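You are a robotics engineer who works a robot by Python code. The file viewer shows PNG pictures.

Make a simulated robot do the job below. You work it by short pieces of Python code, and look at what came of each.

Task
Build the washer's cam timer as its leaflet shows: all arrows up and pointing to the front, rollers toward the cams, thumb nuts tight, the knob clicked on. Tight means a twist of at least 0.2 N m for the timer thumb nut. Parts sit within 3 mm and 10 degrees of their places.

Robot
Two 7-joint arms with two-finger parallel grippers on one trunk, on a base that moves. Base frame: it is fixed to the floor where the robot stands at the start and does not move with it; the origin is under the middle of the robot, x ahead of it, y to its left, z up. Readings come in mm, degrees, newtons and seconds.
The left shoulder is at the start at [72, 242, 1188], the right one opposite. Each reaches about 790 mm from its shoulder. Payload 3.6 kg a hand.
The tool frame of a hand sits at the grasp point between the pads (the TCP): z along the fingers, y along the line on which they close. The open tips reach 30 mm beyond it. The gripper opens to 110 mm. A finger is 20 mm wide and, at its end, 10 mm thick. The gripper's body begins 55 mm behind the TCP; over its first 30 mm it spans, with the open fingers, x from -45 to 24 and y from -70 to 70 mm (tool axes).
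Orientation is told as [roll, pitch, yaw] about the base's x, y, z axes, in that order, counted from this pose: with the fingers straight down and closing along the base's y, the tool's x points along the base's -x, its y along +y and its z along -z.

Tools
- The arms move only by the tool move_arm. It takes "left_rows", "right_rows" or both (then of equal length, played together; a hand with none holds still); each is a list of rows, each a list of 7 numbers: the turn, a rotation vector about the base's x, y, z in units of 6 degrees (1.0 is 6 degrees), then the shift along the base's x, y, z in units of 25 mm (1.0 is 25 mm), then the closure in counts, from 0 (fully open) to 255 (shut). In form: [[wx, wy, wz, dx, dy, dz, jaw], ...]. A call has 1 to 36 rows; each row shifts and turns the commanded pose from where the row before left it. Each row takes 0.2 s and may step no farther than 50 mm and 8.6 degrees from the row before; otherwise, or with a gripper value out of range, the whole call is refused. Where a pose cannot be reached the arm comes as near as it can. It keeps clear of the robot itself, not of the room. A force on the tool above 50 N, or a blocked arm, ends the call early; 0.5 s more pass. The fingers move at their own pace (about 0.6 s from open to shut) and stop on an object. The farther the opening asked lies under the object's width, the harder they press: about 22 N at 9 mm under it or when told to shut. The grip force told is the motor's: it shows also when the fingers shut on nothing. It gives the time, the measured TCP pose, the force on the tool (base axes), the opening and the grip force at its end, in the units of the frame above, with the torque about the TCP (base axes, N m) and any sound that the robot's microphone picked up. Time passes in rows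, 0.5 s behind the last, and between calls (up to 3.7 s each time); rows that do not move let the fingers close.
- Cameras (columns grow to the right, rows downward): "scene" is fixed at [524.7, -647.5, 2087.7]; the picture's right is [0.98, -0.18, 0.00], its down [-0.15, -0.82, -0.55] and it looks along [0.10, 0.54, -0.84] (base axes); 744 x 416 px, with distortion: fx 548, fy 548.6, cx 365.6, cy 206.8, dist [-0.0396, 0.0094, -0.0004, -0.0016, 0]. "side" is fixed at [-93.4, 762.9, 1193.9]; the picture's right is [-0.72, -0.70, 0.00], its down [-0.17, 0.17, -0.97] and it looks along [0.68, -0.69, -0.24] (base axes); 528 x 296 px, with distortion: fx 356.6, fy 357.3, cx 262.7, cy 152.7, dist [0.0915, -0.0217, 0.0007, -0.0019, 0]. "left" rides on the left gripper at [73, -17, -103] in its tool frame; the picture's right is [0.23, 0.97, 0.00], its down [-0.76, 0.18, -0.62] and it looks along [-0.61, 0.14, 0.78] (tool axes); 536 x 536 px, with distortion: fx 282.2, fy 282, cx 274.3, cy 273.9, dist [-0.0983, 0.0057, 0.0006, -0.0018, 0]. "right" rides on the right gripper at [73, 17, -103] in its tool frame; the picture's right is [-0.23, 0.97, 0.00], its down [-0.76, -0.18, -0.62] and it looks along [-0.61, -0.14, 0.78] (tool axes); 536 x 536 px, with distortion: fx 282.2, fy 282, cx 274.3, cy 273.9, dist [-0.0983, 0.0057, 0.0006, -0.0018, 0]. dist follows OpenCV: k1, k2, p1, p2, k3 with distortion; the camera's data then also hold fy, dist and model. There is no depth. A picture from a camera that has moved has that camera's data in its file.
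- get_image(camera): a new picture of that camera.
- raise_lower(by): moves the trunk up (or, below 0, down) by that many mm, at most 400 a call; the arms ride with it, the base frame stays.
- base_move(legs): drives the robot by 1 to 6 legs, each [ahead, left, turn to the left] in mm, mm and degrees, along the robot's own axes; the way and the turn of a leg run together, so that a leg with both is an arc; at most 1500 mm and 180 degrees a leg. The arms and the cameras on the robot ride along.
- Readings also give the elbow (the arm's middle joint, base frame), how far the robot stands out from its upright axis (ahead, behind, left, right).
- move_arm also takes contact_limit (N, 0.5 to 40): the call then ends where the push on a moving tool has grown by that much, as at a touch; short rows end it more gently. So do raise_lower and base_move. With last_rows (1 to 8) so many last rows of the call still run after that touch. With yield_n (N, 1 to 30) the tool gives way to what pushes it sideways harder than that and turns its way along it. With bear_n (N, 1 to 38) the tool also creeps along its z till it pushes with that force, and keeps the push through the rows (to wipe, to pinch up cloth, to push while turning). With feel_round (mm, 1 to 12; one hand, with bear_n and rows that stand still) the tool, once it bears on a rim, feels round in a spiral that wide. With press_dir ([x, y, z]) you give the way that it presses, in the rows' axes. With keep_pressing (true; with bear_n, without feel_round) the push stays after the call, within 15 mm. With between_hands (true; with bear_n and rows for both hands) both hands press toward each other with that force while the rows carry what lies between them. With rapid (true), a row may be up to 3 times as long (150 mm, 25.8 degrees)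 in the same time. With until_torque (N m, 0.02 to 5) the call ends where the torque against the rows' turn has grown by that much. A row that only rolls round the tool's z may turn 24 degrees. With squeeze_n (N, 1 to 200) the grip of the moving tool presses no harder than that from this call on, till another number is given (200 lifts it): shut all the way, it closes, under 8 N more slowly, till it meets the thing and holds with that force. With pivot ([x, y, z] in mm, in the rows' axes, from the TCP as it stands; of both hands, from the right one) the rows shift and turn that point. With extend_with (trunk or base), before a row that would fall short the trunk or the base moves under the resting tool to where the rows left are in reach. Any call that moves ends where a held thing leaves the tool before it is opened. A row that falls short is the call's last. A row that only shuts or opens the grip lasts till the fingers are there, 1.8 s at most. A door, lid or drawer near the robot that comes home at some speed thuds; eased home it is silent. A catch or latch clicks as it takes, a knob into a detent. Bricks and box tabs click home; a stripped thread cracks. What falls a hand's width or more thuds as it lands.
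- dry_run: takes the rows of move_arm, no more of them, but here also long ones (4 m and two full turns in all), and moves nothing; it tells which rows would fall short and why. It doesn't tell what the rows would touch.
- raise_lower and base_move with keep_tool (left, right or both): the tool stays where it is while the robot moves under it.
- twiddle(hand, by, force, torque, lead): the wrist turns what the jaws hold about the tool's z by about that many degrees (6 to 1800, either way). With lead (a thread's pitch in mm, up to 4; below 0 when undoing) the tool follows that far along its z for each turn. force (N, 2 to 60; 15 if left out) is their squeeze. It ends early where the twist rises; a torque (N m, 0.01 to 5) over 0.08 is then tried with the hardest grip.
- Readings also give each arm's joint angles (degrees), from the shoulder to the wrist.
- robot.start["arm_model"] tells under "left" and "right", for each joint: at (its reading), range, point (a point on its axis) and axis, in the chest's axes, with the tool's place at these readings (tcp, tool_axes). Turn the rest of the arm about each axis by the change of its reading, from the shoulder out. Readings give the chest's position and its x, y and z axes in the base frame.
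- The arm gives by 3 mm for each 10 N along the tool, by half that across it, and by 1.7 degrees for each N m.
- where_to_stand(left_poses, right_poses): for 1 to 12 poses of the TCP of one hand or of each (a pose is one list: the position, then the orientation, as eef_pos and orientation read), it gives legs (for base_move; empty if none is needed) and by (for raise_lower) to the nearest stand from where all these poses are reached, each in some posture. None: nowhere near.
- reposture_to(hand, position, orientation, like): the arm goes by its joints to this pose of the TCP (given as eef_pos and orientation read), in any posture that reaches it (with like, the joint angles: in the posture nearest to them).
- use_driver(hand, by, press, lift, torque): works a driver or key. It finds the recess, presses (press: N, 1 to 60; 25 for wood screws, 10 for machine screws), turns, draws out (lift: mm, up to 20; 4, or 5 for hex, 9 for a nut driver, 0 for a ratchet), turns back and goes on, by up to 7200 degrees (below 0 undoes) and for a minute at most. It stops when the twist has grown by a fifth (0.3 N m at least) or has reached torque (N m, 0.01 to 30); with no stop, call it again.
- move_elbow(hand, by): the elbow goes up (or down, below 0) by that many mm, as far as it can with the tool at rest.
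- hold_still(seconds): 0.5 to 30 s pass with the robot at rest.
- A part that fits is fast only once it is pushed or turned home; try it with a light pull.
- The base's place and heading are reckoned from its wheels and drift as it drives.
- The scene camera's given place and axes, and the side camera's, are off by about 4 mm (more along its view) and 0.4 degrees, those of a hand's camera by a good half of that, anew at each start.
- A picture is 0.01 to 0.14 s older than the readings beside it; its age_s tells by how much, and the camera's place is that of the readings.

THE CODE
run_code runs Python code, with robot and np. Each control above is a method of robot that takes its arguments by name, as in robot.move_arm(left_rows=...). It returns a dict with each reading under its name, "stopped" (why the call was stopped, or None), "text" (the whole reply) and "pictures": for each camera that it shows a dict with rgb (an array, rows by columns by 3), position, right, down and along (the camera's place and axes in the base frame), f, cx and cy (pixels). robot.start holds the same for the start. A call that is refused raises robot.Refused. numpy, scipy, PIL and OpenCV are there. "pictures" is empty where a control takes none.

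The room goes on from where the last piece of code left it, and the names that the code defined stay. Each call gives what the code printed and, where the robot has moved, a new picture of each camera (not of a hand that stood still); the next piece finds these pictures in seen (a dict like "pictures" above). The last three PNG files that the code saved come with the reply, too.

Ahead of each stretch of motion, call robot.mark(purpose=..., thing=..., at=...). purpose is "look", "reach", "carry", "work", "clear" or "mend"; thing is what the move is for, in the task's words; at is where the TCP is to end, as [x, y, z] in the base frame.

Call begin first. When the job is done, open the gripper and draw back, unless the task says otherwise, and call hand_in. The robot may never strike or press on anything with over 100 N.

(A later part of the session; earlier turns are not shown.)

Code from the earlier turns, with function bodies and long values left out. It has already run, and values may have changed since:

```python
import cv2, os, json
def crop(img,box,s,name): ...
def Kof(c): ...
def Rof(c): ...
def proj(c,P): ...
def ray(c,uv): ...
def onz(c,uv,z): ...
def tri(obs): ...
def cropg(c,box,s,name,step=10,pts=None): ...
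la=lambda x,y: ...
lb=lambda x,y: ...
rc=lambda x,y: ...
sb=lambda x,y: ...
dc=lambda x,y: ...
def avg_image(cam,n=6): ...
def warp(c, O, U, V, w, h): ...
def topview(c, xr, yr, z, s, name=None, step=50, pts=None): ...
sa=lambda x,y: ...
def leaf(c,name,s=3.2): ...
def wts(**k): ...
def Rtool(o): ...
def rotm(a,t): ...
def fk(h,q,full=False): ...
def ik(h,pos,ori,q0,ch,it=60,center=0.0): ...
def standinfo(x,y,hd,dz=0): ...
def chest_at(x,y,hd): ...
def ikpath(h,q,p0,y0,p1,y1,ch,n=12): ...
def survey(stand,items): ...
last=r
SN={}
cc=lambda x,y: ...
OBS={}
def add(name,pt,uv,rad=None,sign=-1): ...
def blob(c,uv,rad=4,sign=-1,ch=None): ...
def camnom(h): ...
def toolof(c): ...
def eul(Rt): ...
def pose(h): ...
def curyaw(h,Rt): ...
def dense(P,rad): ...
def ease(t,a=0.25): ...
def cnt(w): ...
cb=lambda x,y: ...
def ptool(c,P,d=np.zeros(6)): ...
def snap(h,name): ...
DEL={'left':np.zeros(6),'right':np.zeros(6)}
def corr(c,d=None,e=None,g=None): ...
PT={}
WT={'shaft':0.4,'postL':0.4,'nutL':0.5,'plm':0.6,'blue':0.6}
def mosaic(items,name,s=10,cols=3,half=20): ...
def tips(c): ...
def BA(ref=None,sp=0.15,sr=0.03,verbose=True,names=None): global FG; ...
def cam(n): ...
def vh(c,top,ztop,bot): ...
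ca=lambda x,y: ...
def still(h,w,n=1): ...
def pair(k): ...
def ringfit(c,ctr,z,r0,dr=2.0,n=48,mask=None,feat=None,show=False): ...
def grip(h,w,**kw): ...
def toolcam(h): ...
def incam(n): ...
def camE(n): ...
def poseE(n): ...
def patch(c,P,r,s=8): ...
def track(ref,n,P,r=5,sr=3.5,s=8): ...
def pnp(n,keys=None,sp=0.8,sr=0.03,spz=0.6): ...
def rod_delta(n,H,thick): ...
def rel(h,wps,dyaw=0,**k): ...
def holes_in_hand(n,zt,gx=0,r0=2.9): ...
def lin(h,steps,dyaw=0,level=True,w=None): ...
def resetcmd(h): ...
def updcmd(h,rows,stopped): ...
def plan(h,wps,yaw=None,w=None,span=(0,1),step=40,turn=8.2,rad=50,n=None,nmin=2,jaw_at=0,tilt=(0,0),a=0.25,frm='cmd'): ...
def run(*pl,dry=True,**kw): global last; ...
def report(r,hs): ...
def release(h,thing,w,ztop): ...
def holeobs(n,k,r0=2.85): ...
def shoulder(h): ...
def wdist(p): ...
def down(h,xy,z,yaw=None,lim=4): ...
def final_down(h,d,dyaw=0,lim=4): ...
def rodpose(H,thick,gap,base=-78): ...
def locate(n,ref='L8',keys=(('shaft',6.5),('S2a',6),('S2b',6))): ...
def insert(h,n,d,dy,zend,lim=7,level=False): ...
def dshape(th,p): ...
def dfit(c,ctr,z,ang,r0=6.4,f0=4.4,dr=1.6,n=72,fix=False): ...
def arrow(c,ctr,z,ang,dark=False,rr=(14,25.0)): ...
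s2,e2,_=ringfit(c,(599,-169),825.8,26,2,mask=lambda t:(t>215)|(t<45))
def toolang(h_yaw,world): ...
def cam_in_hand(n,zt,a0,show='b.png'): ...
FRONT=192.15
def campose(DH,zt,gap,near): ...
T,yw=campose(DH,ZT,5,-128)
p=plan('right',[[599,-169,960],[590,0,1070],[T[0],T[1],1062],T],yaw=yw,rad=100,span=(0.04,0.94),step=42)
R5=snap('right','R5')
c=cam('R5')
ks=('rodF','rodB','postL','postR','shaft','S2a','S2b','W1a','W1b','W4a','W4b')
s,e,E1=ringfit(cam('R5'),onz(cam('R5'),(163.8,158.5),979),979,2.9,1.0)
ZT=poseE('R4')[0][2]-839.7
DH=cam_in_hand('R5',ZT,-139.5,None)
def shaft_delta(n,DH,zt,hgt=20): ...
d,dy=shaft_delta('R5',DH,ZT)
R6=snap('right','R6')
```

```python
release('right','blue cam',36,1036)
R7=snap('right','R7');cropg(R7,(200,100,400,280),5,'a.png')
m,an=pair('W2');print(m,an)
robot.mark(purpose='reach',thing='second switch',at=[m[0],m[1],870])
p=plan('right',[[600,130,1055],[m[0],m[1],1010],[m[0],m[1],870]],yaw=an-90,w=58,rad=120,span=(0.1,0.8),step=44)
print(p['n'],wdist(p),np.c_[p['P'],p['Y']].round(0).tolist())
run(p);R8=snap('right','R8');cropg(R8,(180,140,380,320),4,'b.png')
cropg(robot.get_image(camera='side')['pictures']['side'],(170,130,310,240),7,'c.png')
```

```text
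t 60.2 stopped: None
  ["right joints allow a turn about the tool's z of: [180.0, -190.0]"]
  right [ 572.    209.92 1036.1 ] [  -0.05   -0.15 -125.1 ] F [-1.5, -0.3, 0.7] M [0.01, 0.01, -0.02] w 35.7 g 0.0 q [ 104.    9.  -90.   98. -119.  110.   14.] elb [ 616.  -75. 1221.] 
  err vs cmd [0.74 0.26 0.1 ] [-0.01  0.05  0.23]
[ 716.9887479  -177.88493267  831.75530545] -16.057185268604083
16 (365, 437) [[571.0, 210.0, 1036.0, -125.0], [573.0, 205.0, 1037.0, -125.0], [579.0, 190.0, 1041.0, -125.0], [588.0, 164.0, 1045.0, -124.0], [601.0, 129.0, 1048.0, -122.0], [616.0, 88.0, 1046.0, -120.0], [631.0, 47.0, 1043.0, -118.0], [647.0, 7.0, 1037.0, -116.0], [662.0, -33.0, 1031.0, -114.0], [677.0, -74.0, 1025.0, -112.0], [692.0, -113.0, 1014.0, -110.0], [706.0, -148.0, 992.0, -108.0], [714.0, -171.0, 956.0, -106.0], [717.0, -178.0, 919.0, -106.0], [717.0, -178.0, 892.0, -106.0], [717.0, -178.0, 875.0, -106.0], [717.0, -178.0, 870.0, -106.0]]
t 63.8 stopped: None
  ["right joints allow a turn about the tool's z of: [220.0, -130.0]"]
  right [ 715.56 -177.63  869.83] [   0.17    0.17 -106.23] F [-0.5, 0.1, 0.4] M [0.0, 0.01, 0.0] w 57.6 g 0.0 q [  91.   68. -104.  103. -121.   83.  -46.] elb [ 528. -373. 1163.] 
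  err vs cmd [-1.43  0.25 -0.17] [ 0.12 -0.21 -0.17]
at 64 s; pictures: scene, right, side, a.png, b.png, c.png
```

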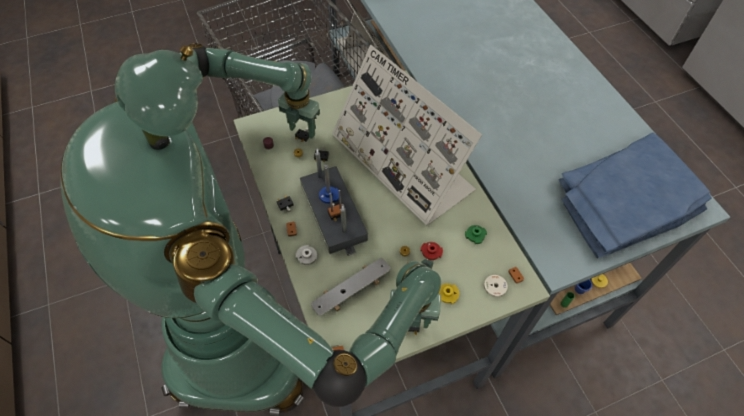

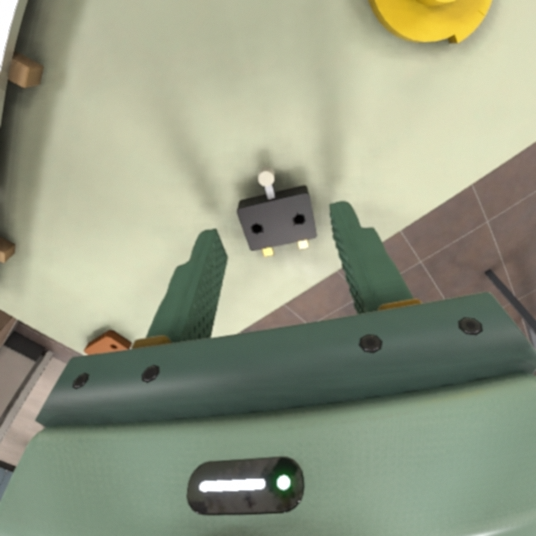

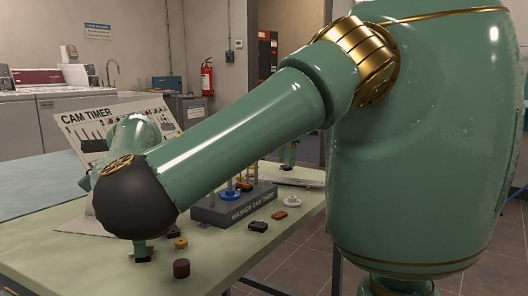

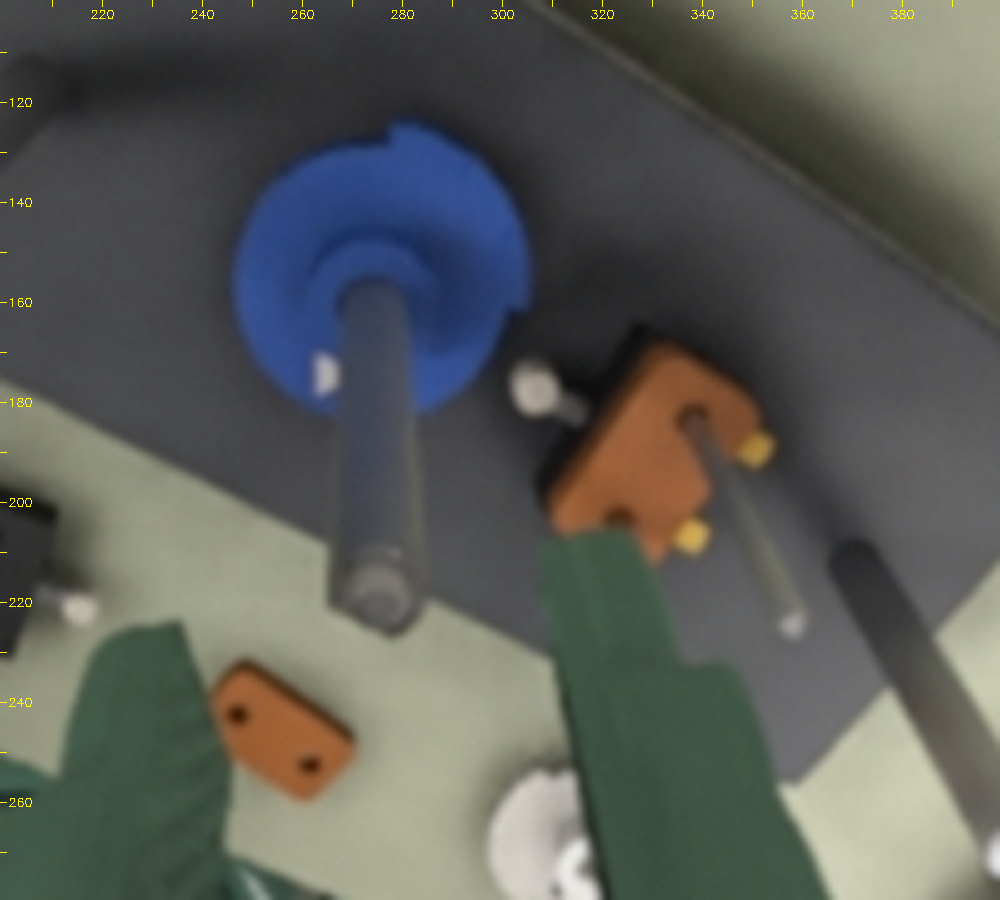

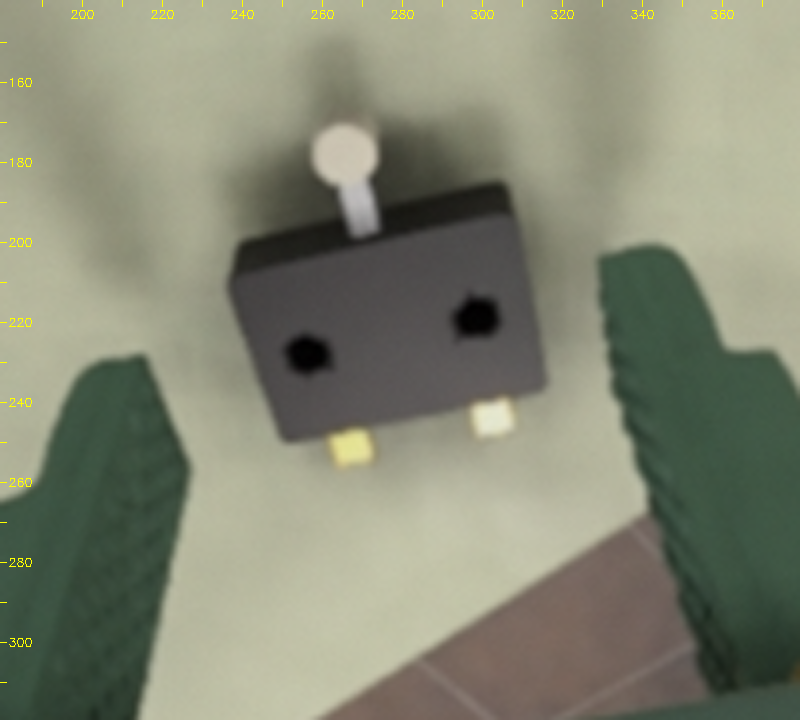

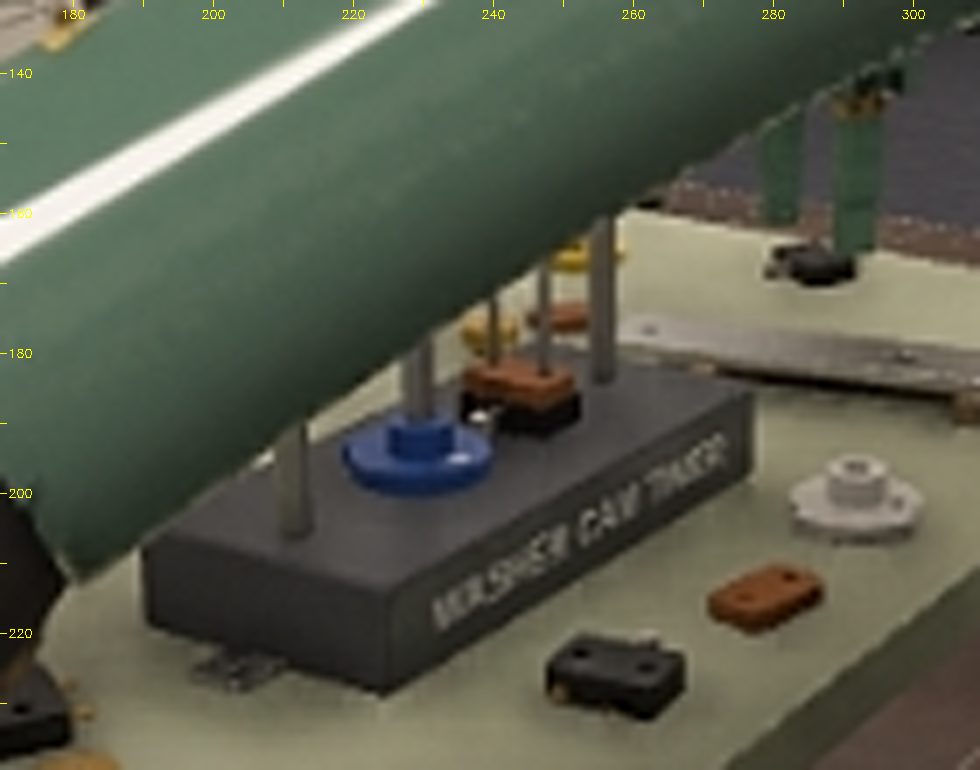

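```python
def pick_pair(h,n,k,top,zg,wshut=28,extra=()):
    for a in [k+'a',k+'b']+list(extra): holeobs(n,a)
    pnp(n);pt,Rt=poseE(n);m,an=pair(k)
    dy=(an-90-eul(Rt)[2]+90)%180-90
    final_down(h,[m[0]-pt[0],m[1]-pt[1],zg-pt[2]],dy)
    z=pose(h)[0][2]
    assert last['stopped'] is None and zg-2<z<zg+2.2,z
    grip(h,wshut)
    assert 38<last[h+'_width']<41
def zt_from_sep(n,zt0):
    H=holes_in_hand(n,zt0);sep=np.linalg.norm(H[0]-H[1]);cz=toolcam(SN[n]['h'])['position'][2]
    return H,cz+(zt0-cz)*24/sep
robot.mark(purpose='reach',thing='second switch',at=[717,-178,853])
pick_pair('right','R8','W2',831.7,853)
R9=snap('right','R9');z0=(pose('right')[0][2]+853)/2-831.7
H,z1=zt_from_sep('R9',z0);print(H.round(2),z0,z1);ZT=z0
cropg(R9,(180,140,380,320),4,'a.png')
T,an=rodpose(H,12,7);print(T,an)
robot.mark(purpose='carry',thing='second switch',at=[T[0],T[1],914])
p=plan('right',[[717,-178,950],[640,40,1040],[T[0],T[1],1035],T],yaw=an,rad=100,span=(0.1,0.85),step=42)
print(p['n'],wdist(p),np.c_[p['P'],p['Y']].round(0).tolist())
```

```text
R8 E [-0.18 -0.02 -0.05 -0.   -0.   -0.  ] {'W2a': [0.0, -0.0], 'W2b': [-0.0, 0.0]}
t 65.0 stopped: None
  ["right joints allow a turn about the tool's z of: [220.0, -130.0]"]
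  right [ 719.43 -178.43  853.76] [   0.01    0.11 -105.64] F [-0.3, -0.7, -0.3] M [0.02, 0.0, -0.01] w 57.6 g 0.0 q [  89.   67. -104.  100. -121.   80.  -46.] elb [ 528. -369. 1155.] 
  err vs cmd [ 1.08 -0.36  0.56] [ 0.08 -0.    0.28]
t 65.5 stopped: None
  ["right joints allow a turn about the tool's z of: [220.0, -130.0]"]
  right [ 718.05 -177.72  854.54] [   0.12    0.17 -105.74] F [0.6, -0.3, -0.4] M [-0.02, -0.02, 0.03] w 39.6 g 22.1 q [  89.   67. -104.  101. -121.   80.  -46.] elb [ 528. -369. 1155.] [0.06, -0.36, 0.34]
  err vs cmd [-0.46  0.41  1.27] [ 0.1  -0.13  0.14]
[[ -0.15 -11.9   22.07]
 [ -0.3   12.14  22.07]] 22.07053508149329 21.87010674930258
[ 583.99583563  150.01214902 1001.02432208] -77.78172507340435
15 (368, 430) [[719.0, -178.0, 853.0, -106.0], [718.0, -178.0, 859.0, -106.0], [718.0, -178.0, 875.0, -106.0], [717.0, -176.0, 903.0, -104.0], [711.0, -160.0, 937.0, -101.0], [700.0, -131.0, 965.0, -98.0], [688.0, -96.0, 984.0, -95.0], [675.0, -59.0, 999.0, -92.0], [662.0, -22.0, 1014.0, -89.0], [648.0, 15.0, 1026.0, -86.0], [632.0, 52.0, 1034.0, -83.0], [614.0, 90.0, 1038.0, -80.0], [597.0, 124.0, 1034.0, -78.0], [586.0, 146.0, 1022.0, -78.0], [584.0, 150.0, 1007.0, -78.0], [584.0, 150.0, 1001.0, -78.0]]
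at 66 s; pictures: scene, right, side, a.png
```

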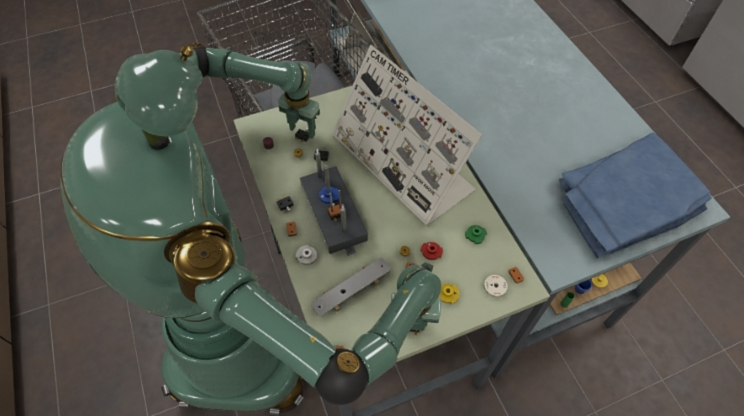

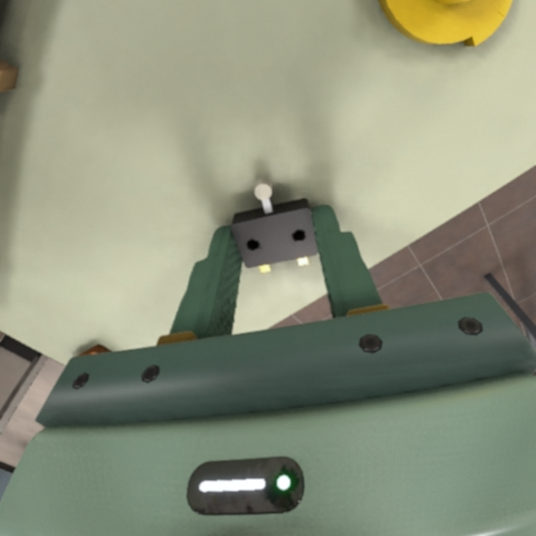

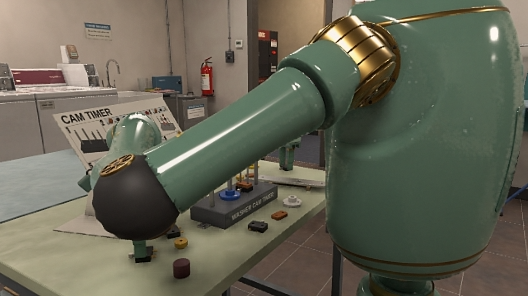

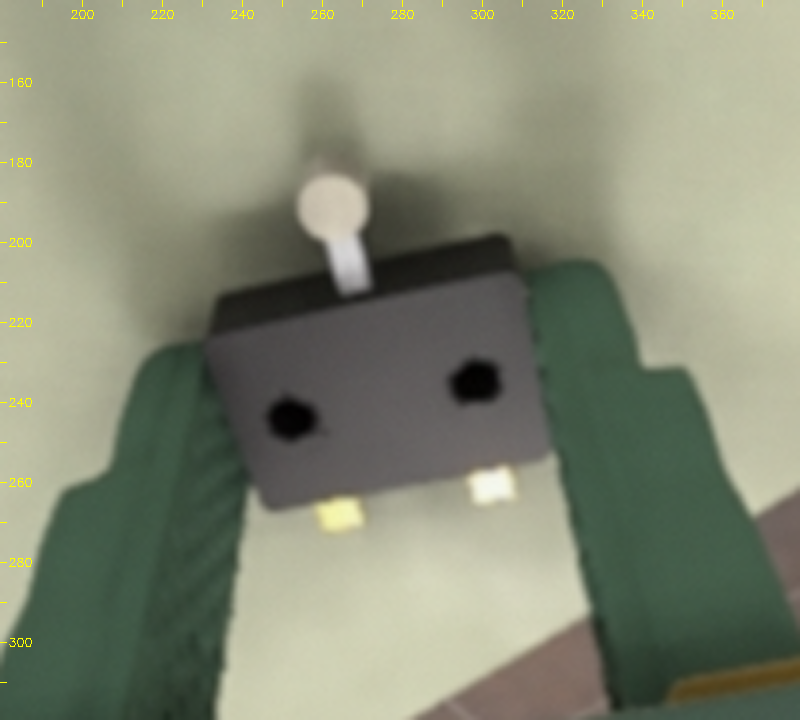

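```python
run(p);R10=snap('right','R10');cropg(R10,(150,60,400,320),4,'a.png')
locate('R10');H2=holes_in_hand('R10',ZT,H[0,0]);print(H2.round(2));d,dy=rod_delta('R10',H2,12)
mosaic([(R10,OBS[('R10','shaft')],OBS[('R10','shaft')])],'b.png',cols=1,half=22)
```

```text
t 69.1 stopped: None
  ["right joints allow a turn about the tool's z of: [230.0, -140.0]"]
  right [ 583.72  150.1  1002.26] [  0.14   0.08 -77.67] F [-0.1, -0.4, -0.2] M [-0.01, -0.01, 0.01] w 39.6 g 22.0 q [ 103.   20.  -95.  109. -119.  103.  -30.] elb [ 625. -137. 1213.] 
  err vs cmd [-0.28  0.09  1.23] [ 0.11 -0.12  0.11]
shaft [-0.2  -0.33] 0.76; S2a [-0.89 -0.67] 0.99; S2b [-0.82 -0.73] 0.99; R10 E [ 0.69  0.59 -0.23  0.   -0.   -0.  ] {'S2a': [0.1, 0.0], 'S2b': [-0.0, -0.1]}
[[ -0.29 -11.91  22.07]
 [ -0.31  12.07  22.07]]
delta [-0.46 -0.66 -8.  ] dyaw -0.06 hole sep 23.98 true TCP [ 584.41  150.69 1002.02]
Traceback (most recent call last):
  File "code46", line 4, in <module>
    mosaic([(R10,OBS[('R10','shaft')],OBS[('R10','shaft')])],'b.png',cols=1,half=22)
                 ~~~^^^^^^^^^^^^^^^^^
KeyError: ('R10', 'shaft')
at 69 s; pictures: scene, right, side, a.png
```

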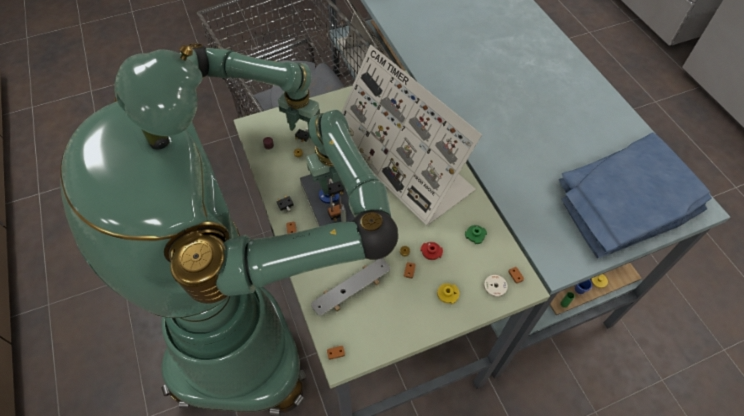

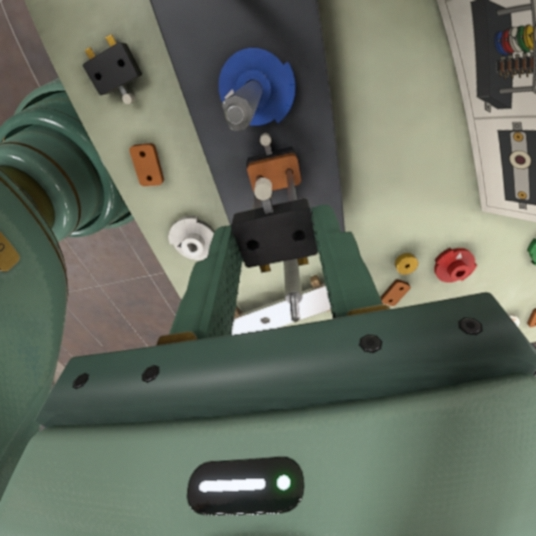

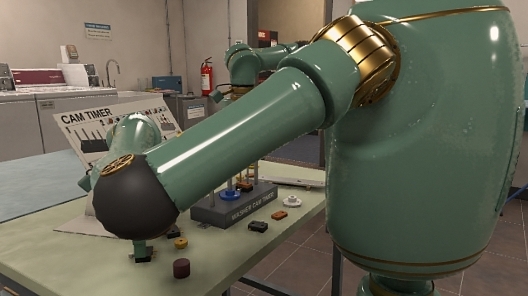

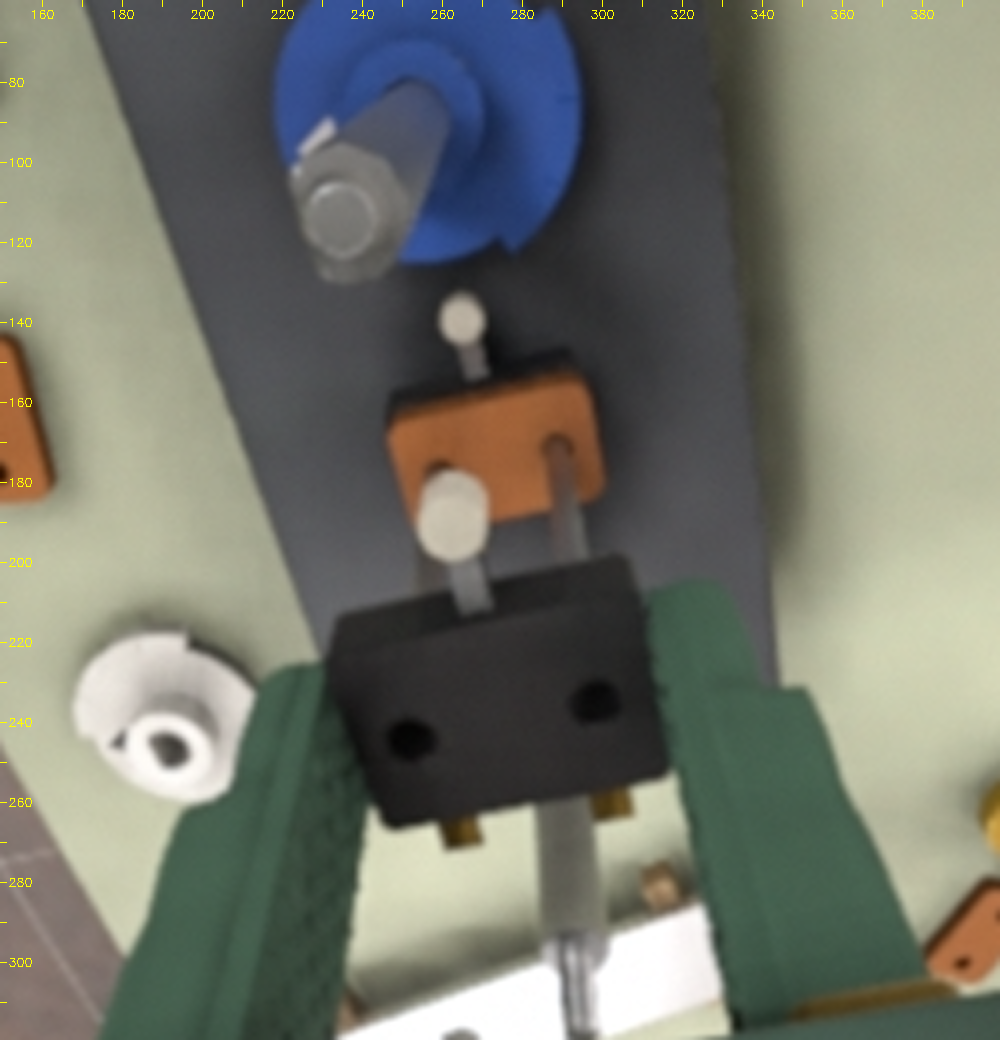

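```python
from scipy.ndimage import gaussian_filter
def pinfit(n,sr=2.5):
    c=cam(n);P=PT['shaft'];s=10;r=4.2
    b=patch(c,P,r+sr,s).mean(2);b=gaussian_filter(b,2)-gaussian_filter(b,6);b=np.clip(b,-4,4)
    k=int(2*r*s)+1;yy,xx=np.mgrid[:k,:k];rr=np.hypot(xx-k//2,yy-k//2)/s
    t=(np.exp(-((rr-2.75)/0.35)**2)-0.45*np.exp(-((rr-2.75)/0.8)**2)).astype(np.float32)
    m=cv2.matchTemplate(b.astype(np.float32),t,cv2.TM_CCOEFF_NORMED);j,i=np.unravel_index(m.argmax(),m.shape)
    sub=lambda v:0.5*(v[0]-v[2])/(v[0]-2*v[1]+v[2])
    di=sub(m[j,i-1:i+2]) if 0<i<m.shape[1]-1 else 0;dj=sub(m[j-1:j+2,i]) if 0<j<m.shape[0]-1 else 0
    d=np.array([-((j+dj)/s-sr),-((i+di)/s-sr),0]);return proj(c,P+d)[0],d[:2],m.max()
for n in ('L7','L8','L10','L14','L16','R10'):
    uv,dd,pk=pinfit(n);print(n,uv.round(2),dd.round(2),round(pk,2),OBS.get((n,'shaft')))
OBS[('R10','shaft')]=pinfit('R10')[0];WT[('R10','shaft')]=1
for k in ('W1a','W1b','S4a','S4b'): holeobs('R10',k)
pnp('R10');d,dy=rod_delta('R10',H2,12)
mosaic([(R10,OBS[('R10',k)],OBS[('R10',k)]) for k in ('shaft','S4a','W1a')],'b.png',cols=3,half=20)
```

```text
L7 [305.04 102.12] [1.5  1.03] 0.5 [305.  102.2]
L8 [307.83 115.24] [-0.11  0.2 ] 0.46 [307.11275713 114.32377747]
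L10 [309.39 115.01] [0.89 1.52] 0.53 [308.8453787  114.45343202]
L14 [307.87 111.3 ] [-0.38 -0.05] 0.48 [307.1596754  110.62538151]
L16 [301.27 109.61] [-0.06  0.33] 0.46 [300.86122104 109.26006463]
R10 [234.9  114.57] [-0.41 -0.55] 0.57 None
R10 E [ 0.39  0.52 -0.54  0.03 -0.    0.01] {'S2a': [0.2, 0.1], 'S2b': [0.2, -0.0], 'shaft': [-0.1, 0.1], 'W1a': [-0.1, -0.3], 'W1b': [-0.1, 0.0], 'S4a': [0.1, -0.1], 'S4b': [-0.0, -0.2]}
delta [-0.16 -0.6  -7.69] dyaw -0.08 hole sep 23.98 true TCP [ 584.1   150.62 1001.71]
at 69 s; pictures: b.png
```

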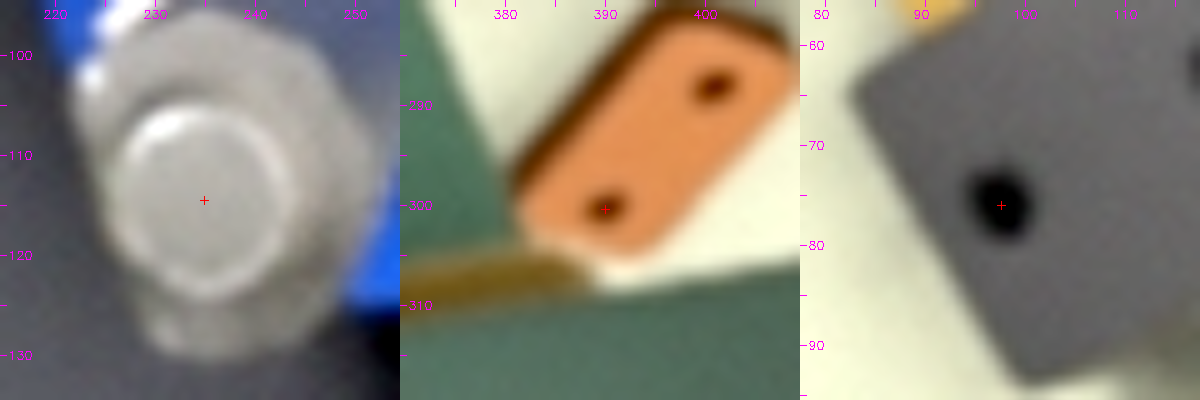

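```python
for n in ('L7','L8','L10','L14','L16'): OBS[(n,'shaft')]=pinfit(n)[0]
WT[('L1','shaft')]=0.15;WT[('R1','shaft')]=0.15
BA(sp=0.7,sr=0.03,verbose=False);print({k:PT[k].round(2).tolist() for k in ('shaft','rodF','rodB','postL','postR')},DEL)
H2=holes_in_hand('R10',ZT,H[0,0]);d,dy=rod_delta('R10',H2,12)
insert('right','R10',d,dy,880+ZT+12+0.8,lim=5)
R11=snap('right','R11');cropg(R11,(180,140,380,320),4,'a.png')
```

```text
{'shaft': [571.35, 210.68, 993.36], 'rodF': [572.38, 147.24, 959.98], 'rodB': [595.91, 152.31, 960.0], 'postL': [556.2, 278.95, 980.52], 'postR': [597.05, 90.92, 980.19]} {'left': array([ 0.95704954,  1.16108189, -1.54229171, -0.06536859,  0.05453512, -0.0719849 ]), 'right': array([ 0.52657072, -0.07805832,  1.83035294, -0.10199374, -0.04950854,  0.25071056])}
delta [-0.29 -0.61 -7.72] dyaw -0.14 hole sep 23.97 true TCP [ 584.22  150.59 1001.79]
t 73.6 stopped: None
  ["right joints allow a turn about the tool's z of: [220.0, -150.0]"]
  right [583.89 150.72 913.7 ] [  0.1    0.21 -77.6 ] F [0.3, -0.9, 2.1] M [-0.04, 0.04, -0.02] w 39.6 g 22.6 q [  94.   19. -101.  107. -126.   95.  -26.] elb [ 628. -132. 1159.] 
  err vs cmd [ 0.22  1.31 -0.57] [ 0.22 -0.04  0.3 ]
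at 74 s; pictures: scene, right, side, a.png
```

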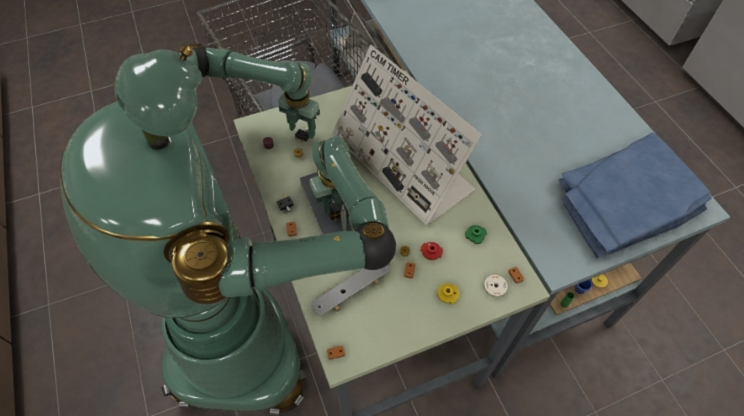

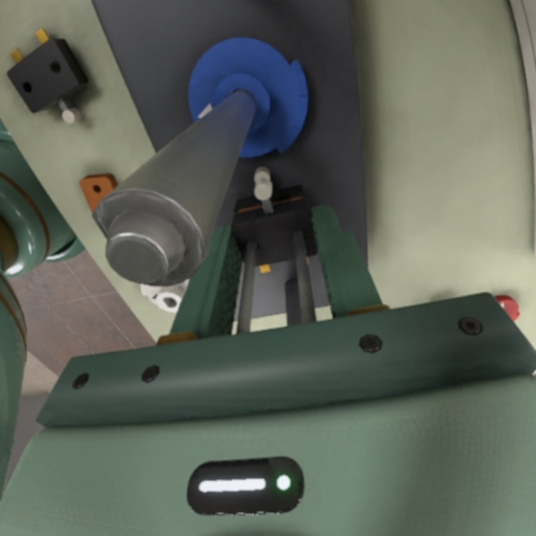

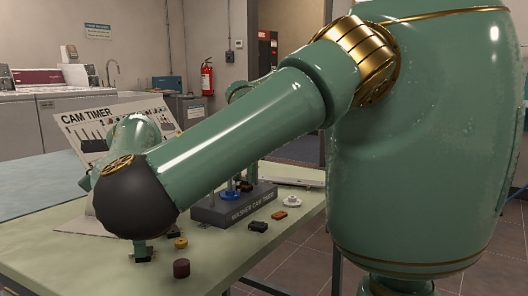

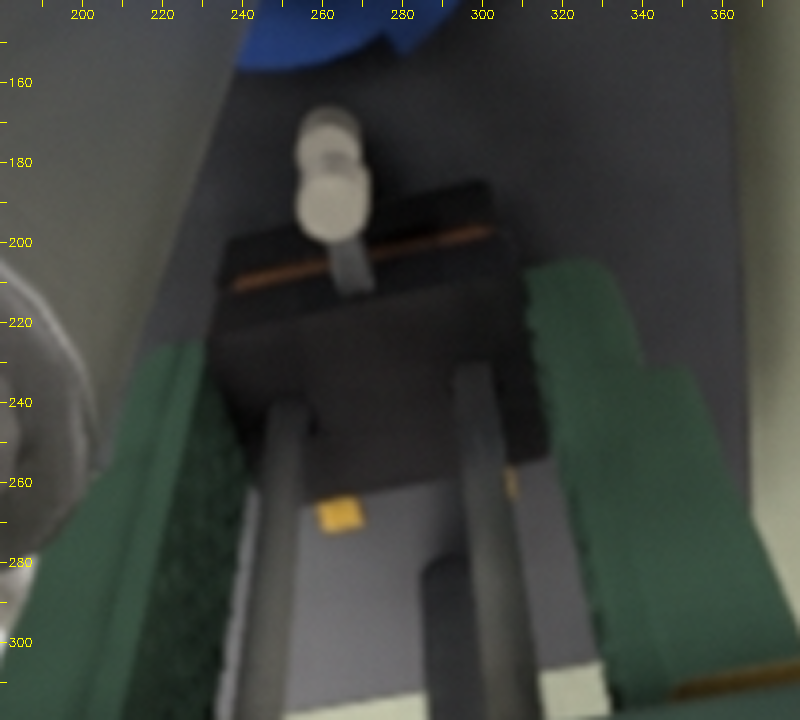

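```python
release('right','second switch',52,1026)
m,an=pair('S1');print(m,an)
robot.mark(purpose='reach',thing='second spacer',at=[m[0],m[1],867])
p=plan('right',[[590,40,1040],[575,-150,975],[m[0],m[1],890],[m[0],m[1],867]],yaw=an-90,w=58,rad=80,span=(0.1,0.8),step=44)
print(p['n'],wdist(p),np.c_[p['P'],p['Y']].round(0).tolist())
assert wdist(p)[0]>247
run(p);R12=snap('right','R12');cropg(R12,(180,140,380,320),4,'a.png')
```

```text
t 75.5 stopped: None
  ["right joints allow a turn about the tool's z of: [230.0, -140.0]"]
  right [ 584.1   149.85 1025.52] [  0.07   0.12 -77.5 ] F [-0.4, -0.7, -0.8] M [0.02, -0.04, -0.01] w 52.5 g 0.1 q [ 107.   20.  -94.  109. -116.  105.  -31.] elb [ 627. -138. 1231.] 
  err vs cmd [ 0.41  0.29 -0.48] [ 0.1  -0.03  0.37]
[ 527.35320724 -212.08335752  827.72732173] 4.271901648791737
14 (246, 397) [[584.0, 150.0, 1026.0, -78.0], [584.0, 144.0, 1027.0, -78.0], [585.0, 126.0, 1029.0, -78.0], [587.0, 96.0, 1032.0, -79.0], [587.0, 56.0, 1032.0, -80.0], [587.0, 14.0, 1027.0, -81.0], [585.0, -26.0, 1017.0, -81.0], [582.0, -66.0, 1004.0, -82.0], [578.0, -105.0, 989.0, -83.0], [570.0, -141.0, 969.0, -84.0], [557.0, -172.0, 944.0, -85.0], [541.0, -194.0, 914.0, -86.0], [531.0, -208.0, 890.0, -86.0], [527.0, -212.0, 873.0, -86.0], [527.0, -212.0, 867.0, -86.0]]
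Traceback (most recent call last):
  File "code49", line 7, in <module>
    assert wdist(p)[0]>247
           ^^^^^^^^^^^^^^^
AssertionError
at 75 s; pictures: scene, right, side
```

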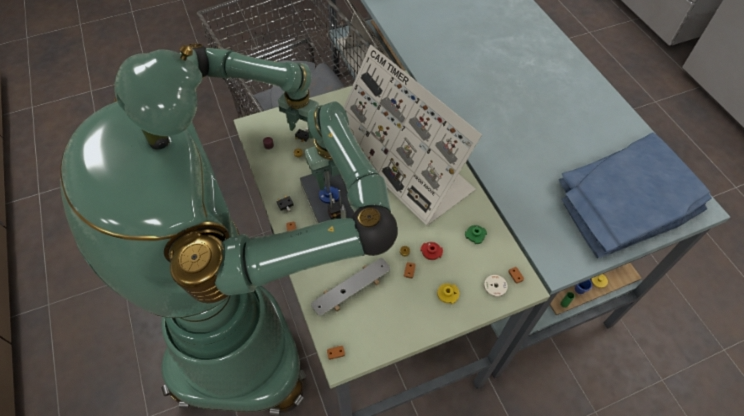

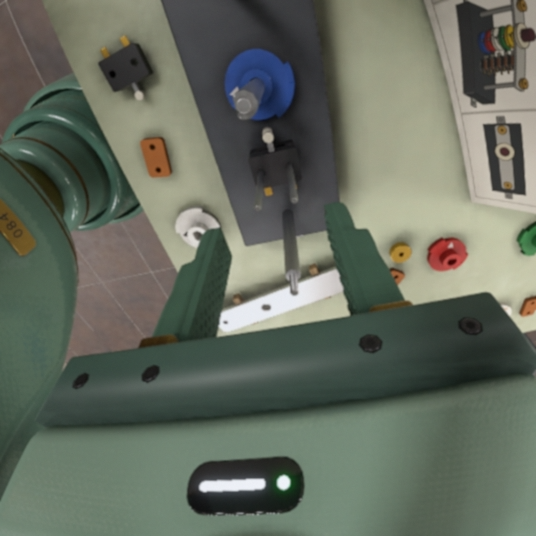

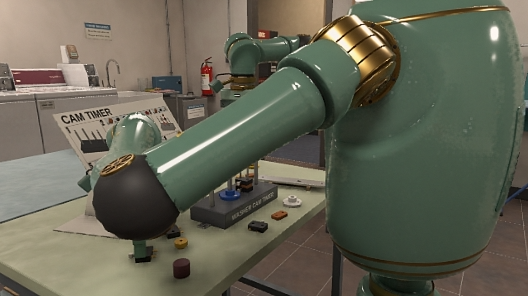

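```python
p=plan('right',[[595,40,1040],[590,-170,960],[537,-212,886],[m[0],m[1],868]],yaw=an-90,w=58,rad=80,span=(0.1,0.8),step=44)
print(p['n'],wdist(p),np.c_[p['P'],p['Y']].round(0).tolist())
assert wdist(p)[0]>250
run(p);R12=snap('right','R12');cropg(R12,(180,140,380,320),4,'a.png')
```

```text
14 (257, 397) [[584.0, 150.0, 1026.0, -78.0], [584.0, 144.0, 1027.0, -78.0], [586.0, 126.0, 1029.0, -78.0], [589.0, 96.0, 1032.0, -79.0], [592.0, 55.0, 1032.0, -80.0], [593.0, 13.0, 1026.0, -81.0], [593.0, -28.0, 1014.0, -81.0], [592.0, -67.0, 999.0, -82.0], [591.0, -107.0, 984.0, -83.0], [587.0, -145.0, 965.0, -84.0], [575.0, -177.0, 941.0, -85.0], [555.0, -197.0, 912.0, -86.0], [539.0, -208.0, 888.0, -86.0], [530.0, -212.0, 873.0, -86.0], [527.0, -212.0, 868.0, -86.0]]
t 78.7 stopped: None
  ["right joints allow a turn about the tool's z of: [220.0, -120.0]"]
  right [ 528.02 -211.43  868.28] [ -0.02   0.17 -85.51] F [-0.9, 0.0, -0.1] M [0.04, 0.04, 0.02] w 57.5 g 0.0 q [  91.   95. -116.  140. -140.   81.  -51.] elb [ 402. -445. 1176.] 
  err vs cmd [0.67 0.65 0.28] [0.17 0.03 0.21]
at 79 s; pictures: scene, right, side, a.png
```

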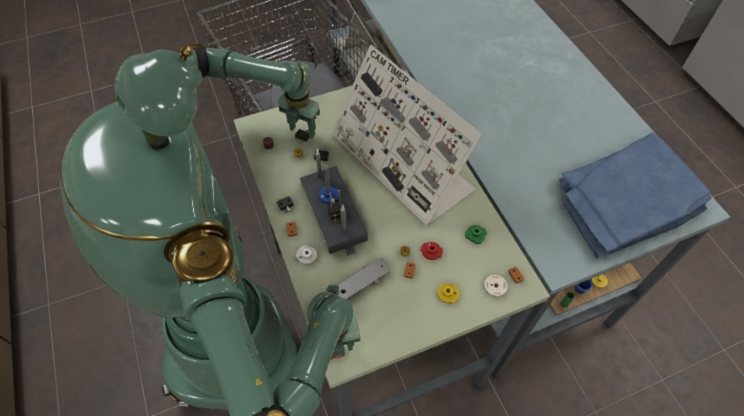

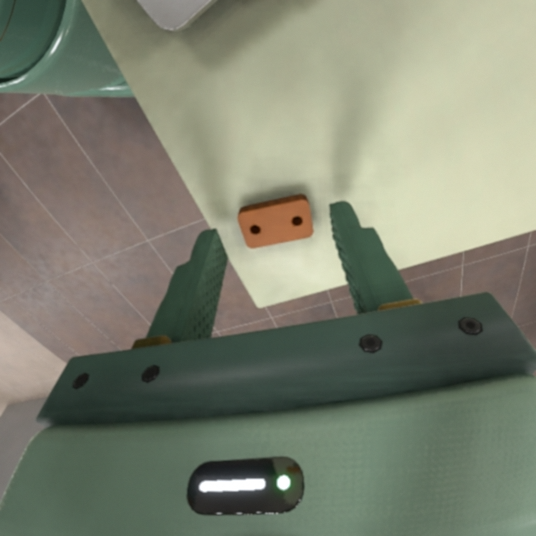

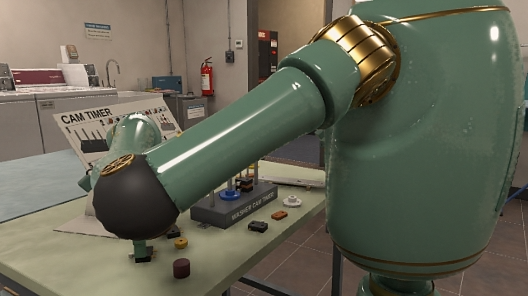

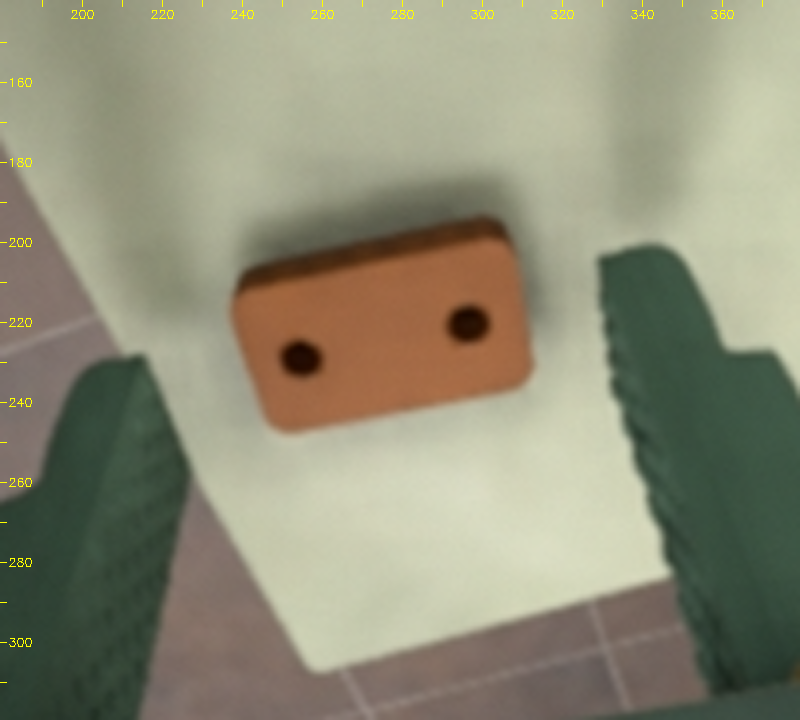

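```python
pick_pair('right','R12','S1',827.7,852)
R13=snap('right','R13');z0=(pose('right')[0][2]+852)/2-827.7
H,z1=zt_from_sep('R13',z0);print(H.round(2),z0,z1);ZT=(z0+z1)/2;H=holes_in_hand('R13',ZT)
assert abs(z0-z1)<1.5
T,an=rodpose(H,8,7);print(T,an)
robot.mark(purpose='carry',thing='second spacer',at=[T[0],T[1],925])
p=plan('right',[[532,-212,880],[592,-170,965],[595,40,1042],[T[0],T[1],1035],T],yaw=an,rad=80,span=(0.2,0.85),step=42)
print(p['n'],wdist(p));assert wdist(p)[0]>250
run(p);R14=snap('right','R14');cropg(R14,(150,60,400,320),3,'a.png')
def locate(n,holes=()):
    uv,dd,pk=pinfit(n);print('pin',dd.round(2),round(pk,2));assert pk>0.3
    OBS[(n,'shaft')]=uv;WT[(n,'shaft')]=1
    for k in holes:
        u=proj(cam(n),PT[k])[0]
        if 12<u[0]<524 and 12<u[1]<524: holeobs(n,k)
    pnp(n)
locate('R14',('S2a','S2b','W1a','W1b','S4a','S4b'));H2=holes_in_hand('R14',ZT,H[0,0]);print(H2.round(2));d,dy=rod_delta('R14',(H+H2)/2,8)
```

```text
R12 E [-0.86  0.71 -0.51  0.    0.    0.  ] {'S1a': [0.2, -0.0], 'S1b': [-0.2, -0.0]}
t 79.9 stopped: None
  ["right joints allow a turn about the tool's z of: [220.0, -120.0]"]
  right [ 528.06 -214.08  852.57] [ -0.11   0.05 -85.92] F [0.2, 0.1, 0.6] M [-0.01, 0.0, 0.01] w 57.5 g 0.0 q [  89.   94. -118.  138. -141.   78.  -49.] elb [ 406. -440. 1175.] 
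  err vs cmd [ 0.44 -0.71  0.31] [0.02 0.11 0.  ]
t 80.6 stopped: None
  ["right joints allow a turn about the tool's z of: [220.0, -120.0]"]
  right [ 527.72 -213.81  852.79] [ -0.14   0.04 -85.9 ] F [0.2, -0.1, -0.7] M [0.01, 0.03, 0.01] w 39.7 g 22.0 q [  89.   94. -118.  138. -141.   78.  -49.] elb [ 406. -440. 1175.] [0.07, 0.01, 0.3]
  err vs cmd [ 0.06 -0.35  0.5 ] [0.01 0.13 0.02]
[[  0.46 -12.14  24.69]
 [  0.59  12.1   24.69]] 24.69425560251932 23.444600756538193
[584.27011401 148.89073462 999.06064325] -77.84110618432605
16 (258, 396)
t 84.3 stopped: None
  ["right joints allow a turn about the tool's z of: [230.0, -150.0]"]
  right [583.86 149.41 998.55] [ -0.12   0.31 -77.98] F [-0.5, -1.0, 0.3] M [0.01, 0.02, 0.01] w 39.7 g 22.2 q [ 104.   20.  -95.  109. -118.  103.  -29.] elb [ 629. -137. 1215.] 
  err vs cmd [-0.41  0.52 -0.51] [ 0.27  0.18 -0.14]
pin [-0.12 -1.07] 0.52
R14 E [ 0.08  1.    0.07 -0.05 -0.02 -0.04] {'shaft': [-0.0, -0.2], 'S2a': [0.1, -0.0], 'S2b': [0.0, -0.1], 'W1a': [0.2, 0.0], 'W1b': [-0.0, 0.1], 'S4a': [-0.2, 0.6], 'S4b': [-0.2, 0.4]}
[[  0.83 -11.99  24.07]
 [  1.06  12.09  24.07]]
delta [ 0.43 -1.66 -6.56] dyaw -0.24 hole sep 24.1 true TCP [583.94 150.4  998.62]
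at 84 s; pictures: scene, right, side, a.png
```

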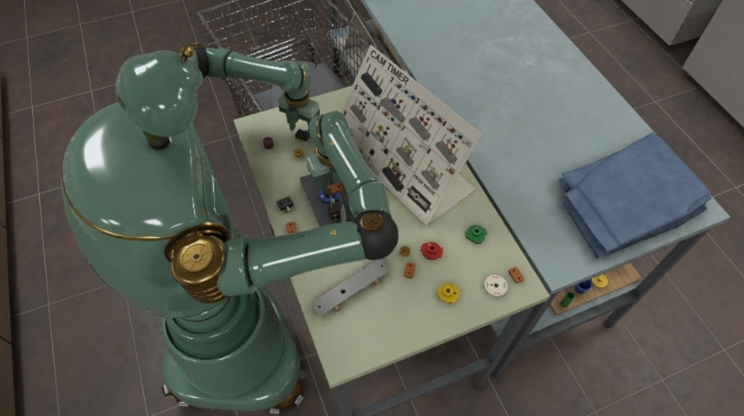

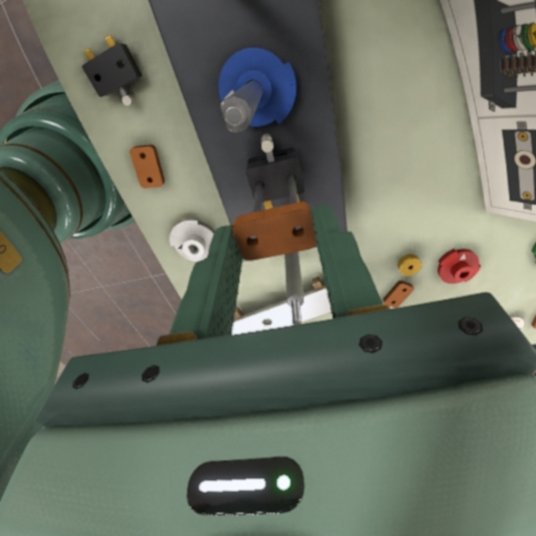

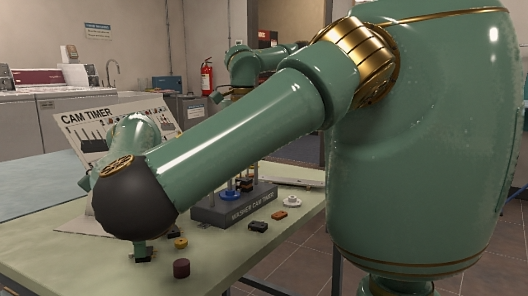

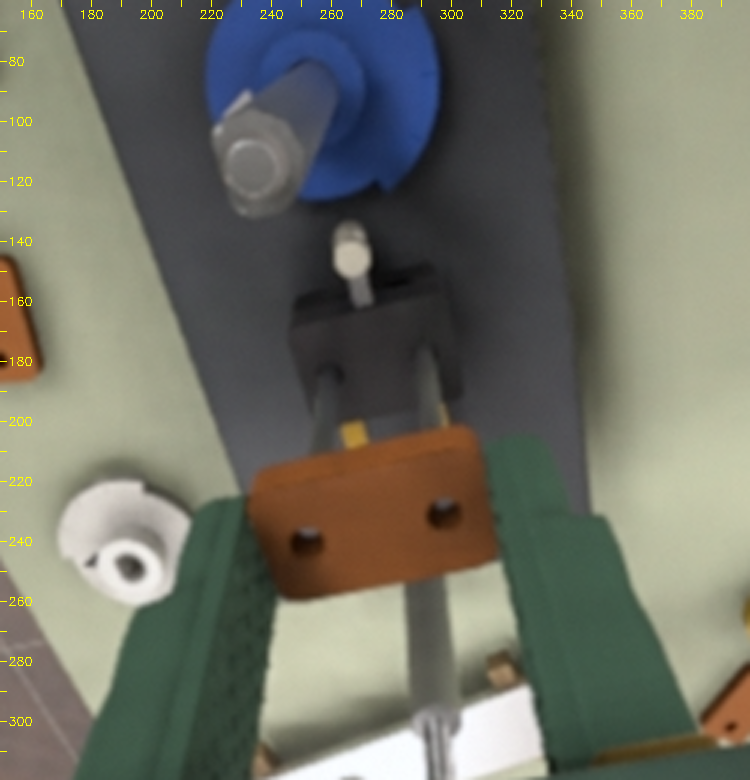

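```python
def seat(h,n,d,dy,zend,lim=5):
    insert(h,n,d,dy,zend,lim=lim)
    z=pose(h)[0][2];assert z<zend+3.5,('not down',z)
seat('right','R14',d,dy,892+8+ZT+0.8)
R15=snap('right','R15');cropg(R15,(180,140,380,320),3,'a.png')
release('right','second spacer',52,1026)
R16=snap('right','R16');locate('R16',('S2a','S2b','W1a','W1b'))
c=camE('R16');g=onz(c,(447,254),825.8)
s2,e2,_=ringfit(c,g,825.8,26,3);print(s2,e2,arrow(c,s2,825.8,97))
topview(c,(780,860),(-30,50),826,8,'b.png',step=10)
```

```text
t 87.7 stopped: stopped in row 15 (right hand): the force on the tool changed by as much as was asked; the commanded pose now lies on the row's line, as far along as the tool got
  ["right joints allow a turn about the tool's z of: [220.0, -150.0]"]
  right [584.38 147.62 948.82] [ -0.1    0.25 -78.17] F [-0.7, 2.8, 0.2] M [0.07, 0.0, -0.04] w 39.7 g 21.8 q [  98.   20.  -99.  109. -123.   98.  -27.] elb [ 629. -138. 1182.] 
Traceback (most recent call last):
  File "code52", line 5, in <module>
    seat('right','R14',d,dy,892+8+ZT+0.8)
    ~~~~^^^^^^^^^^^^^^^^^^^^^^^^^^^^^^^^^
  File "code52", line 4, in seat
    z=pose(h)[0][2];assert z<zend+3.5,('not down',z)
                           ^^^^^^^^^^
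AssertionError: ('not down', np.float64(948.8166060674585))
at 88 s; pictures: scene, right, side
```

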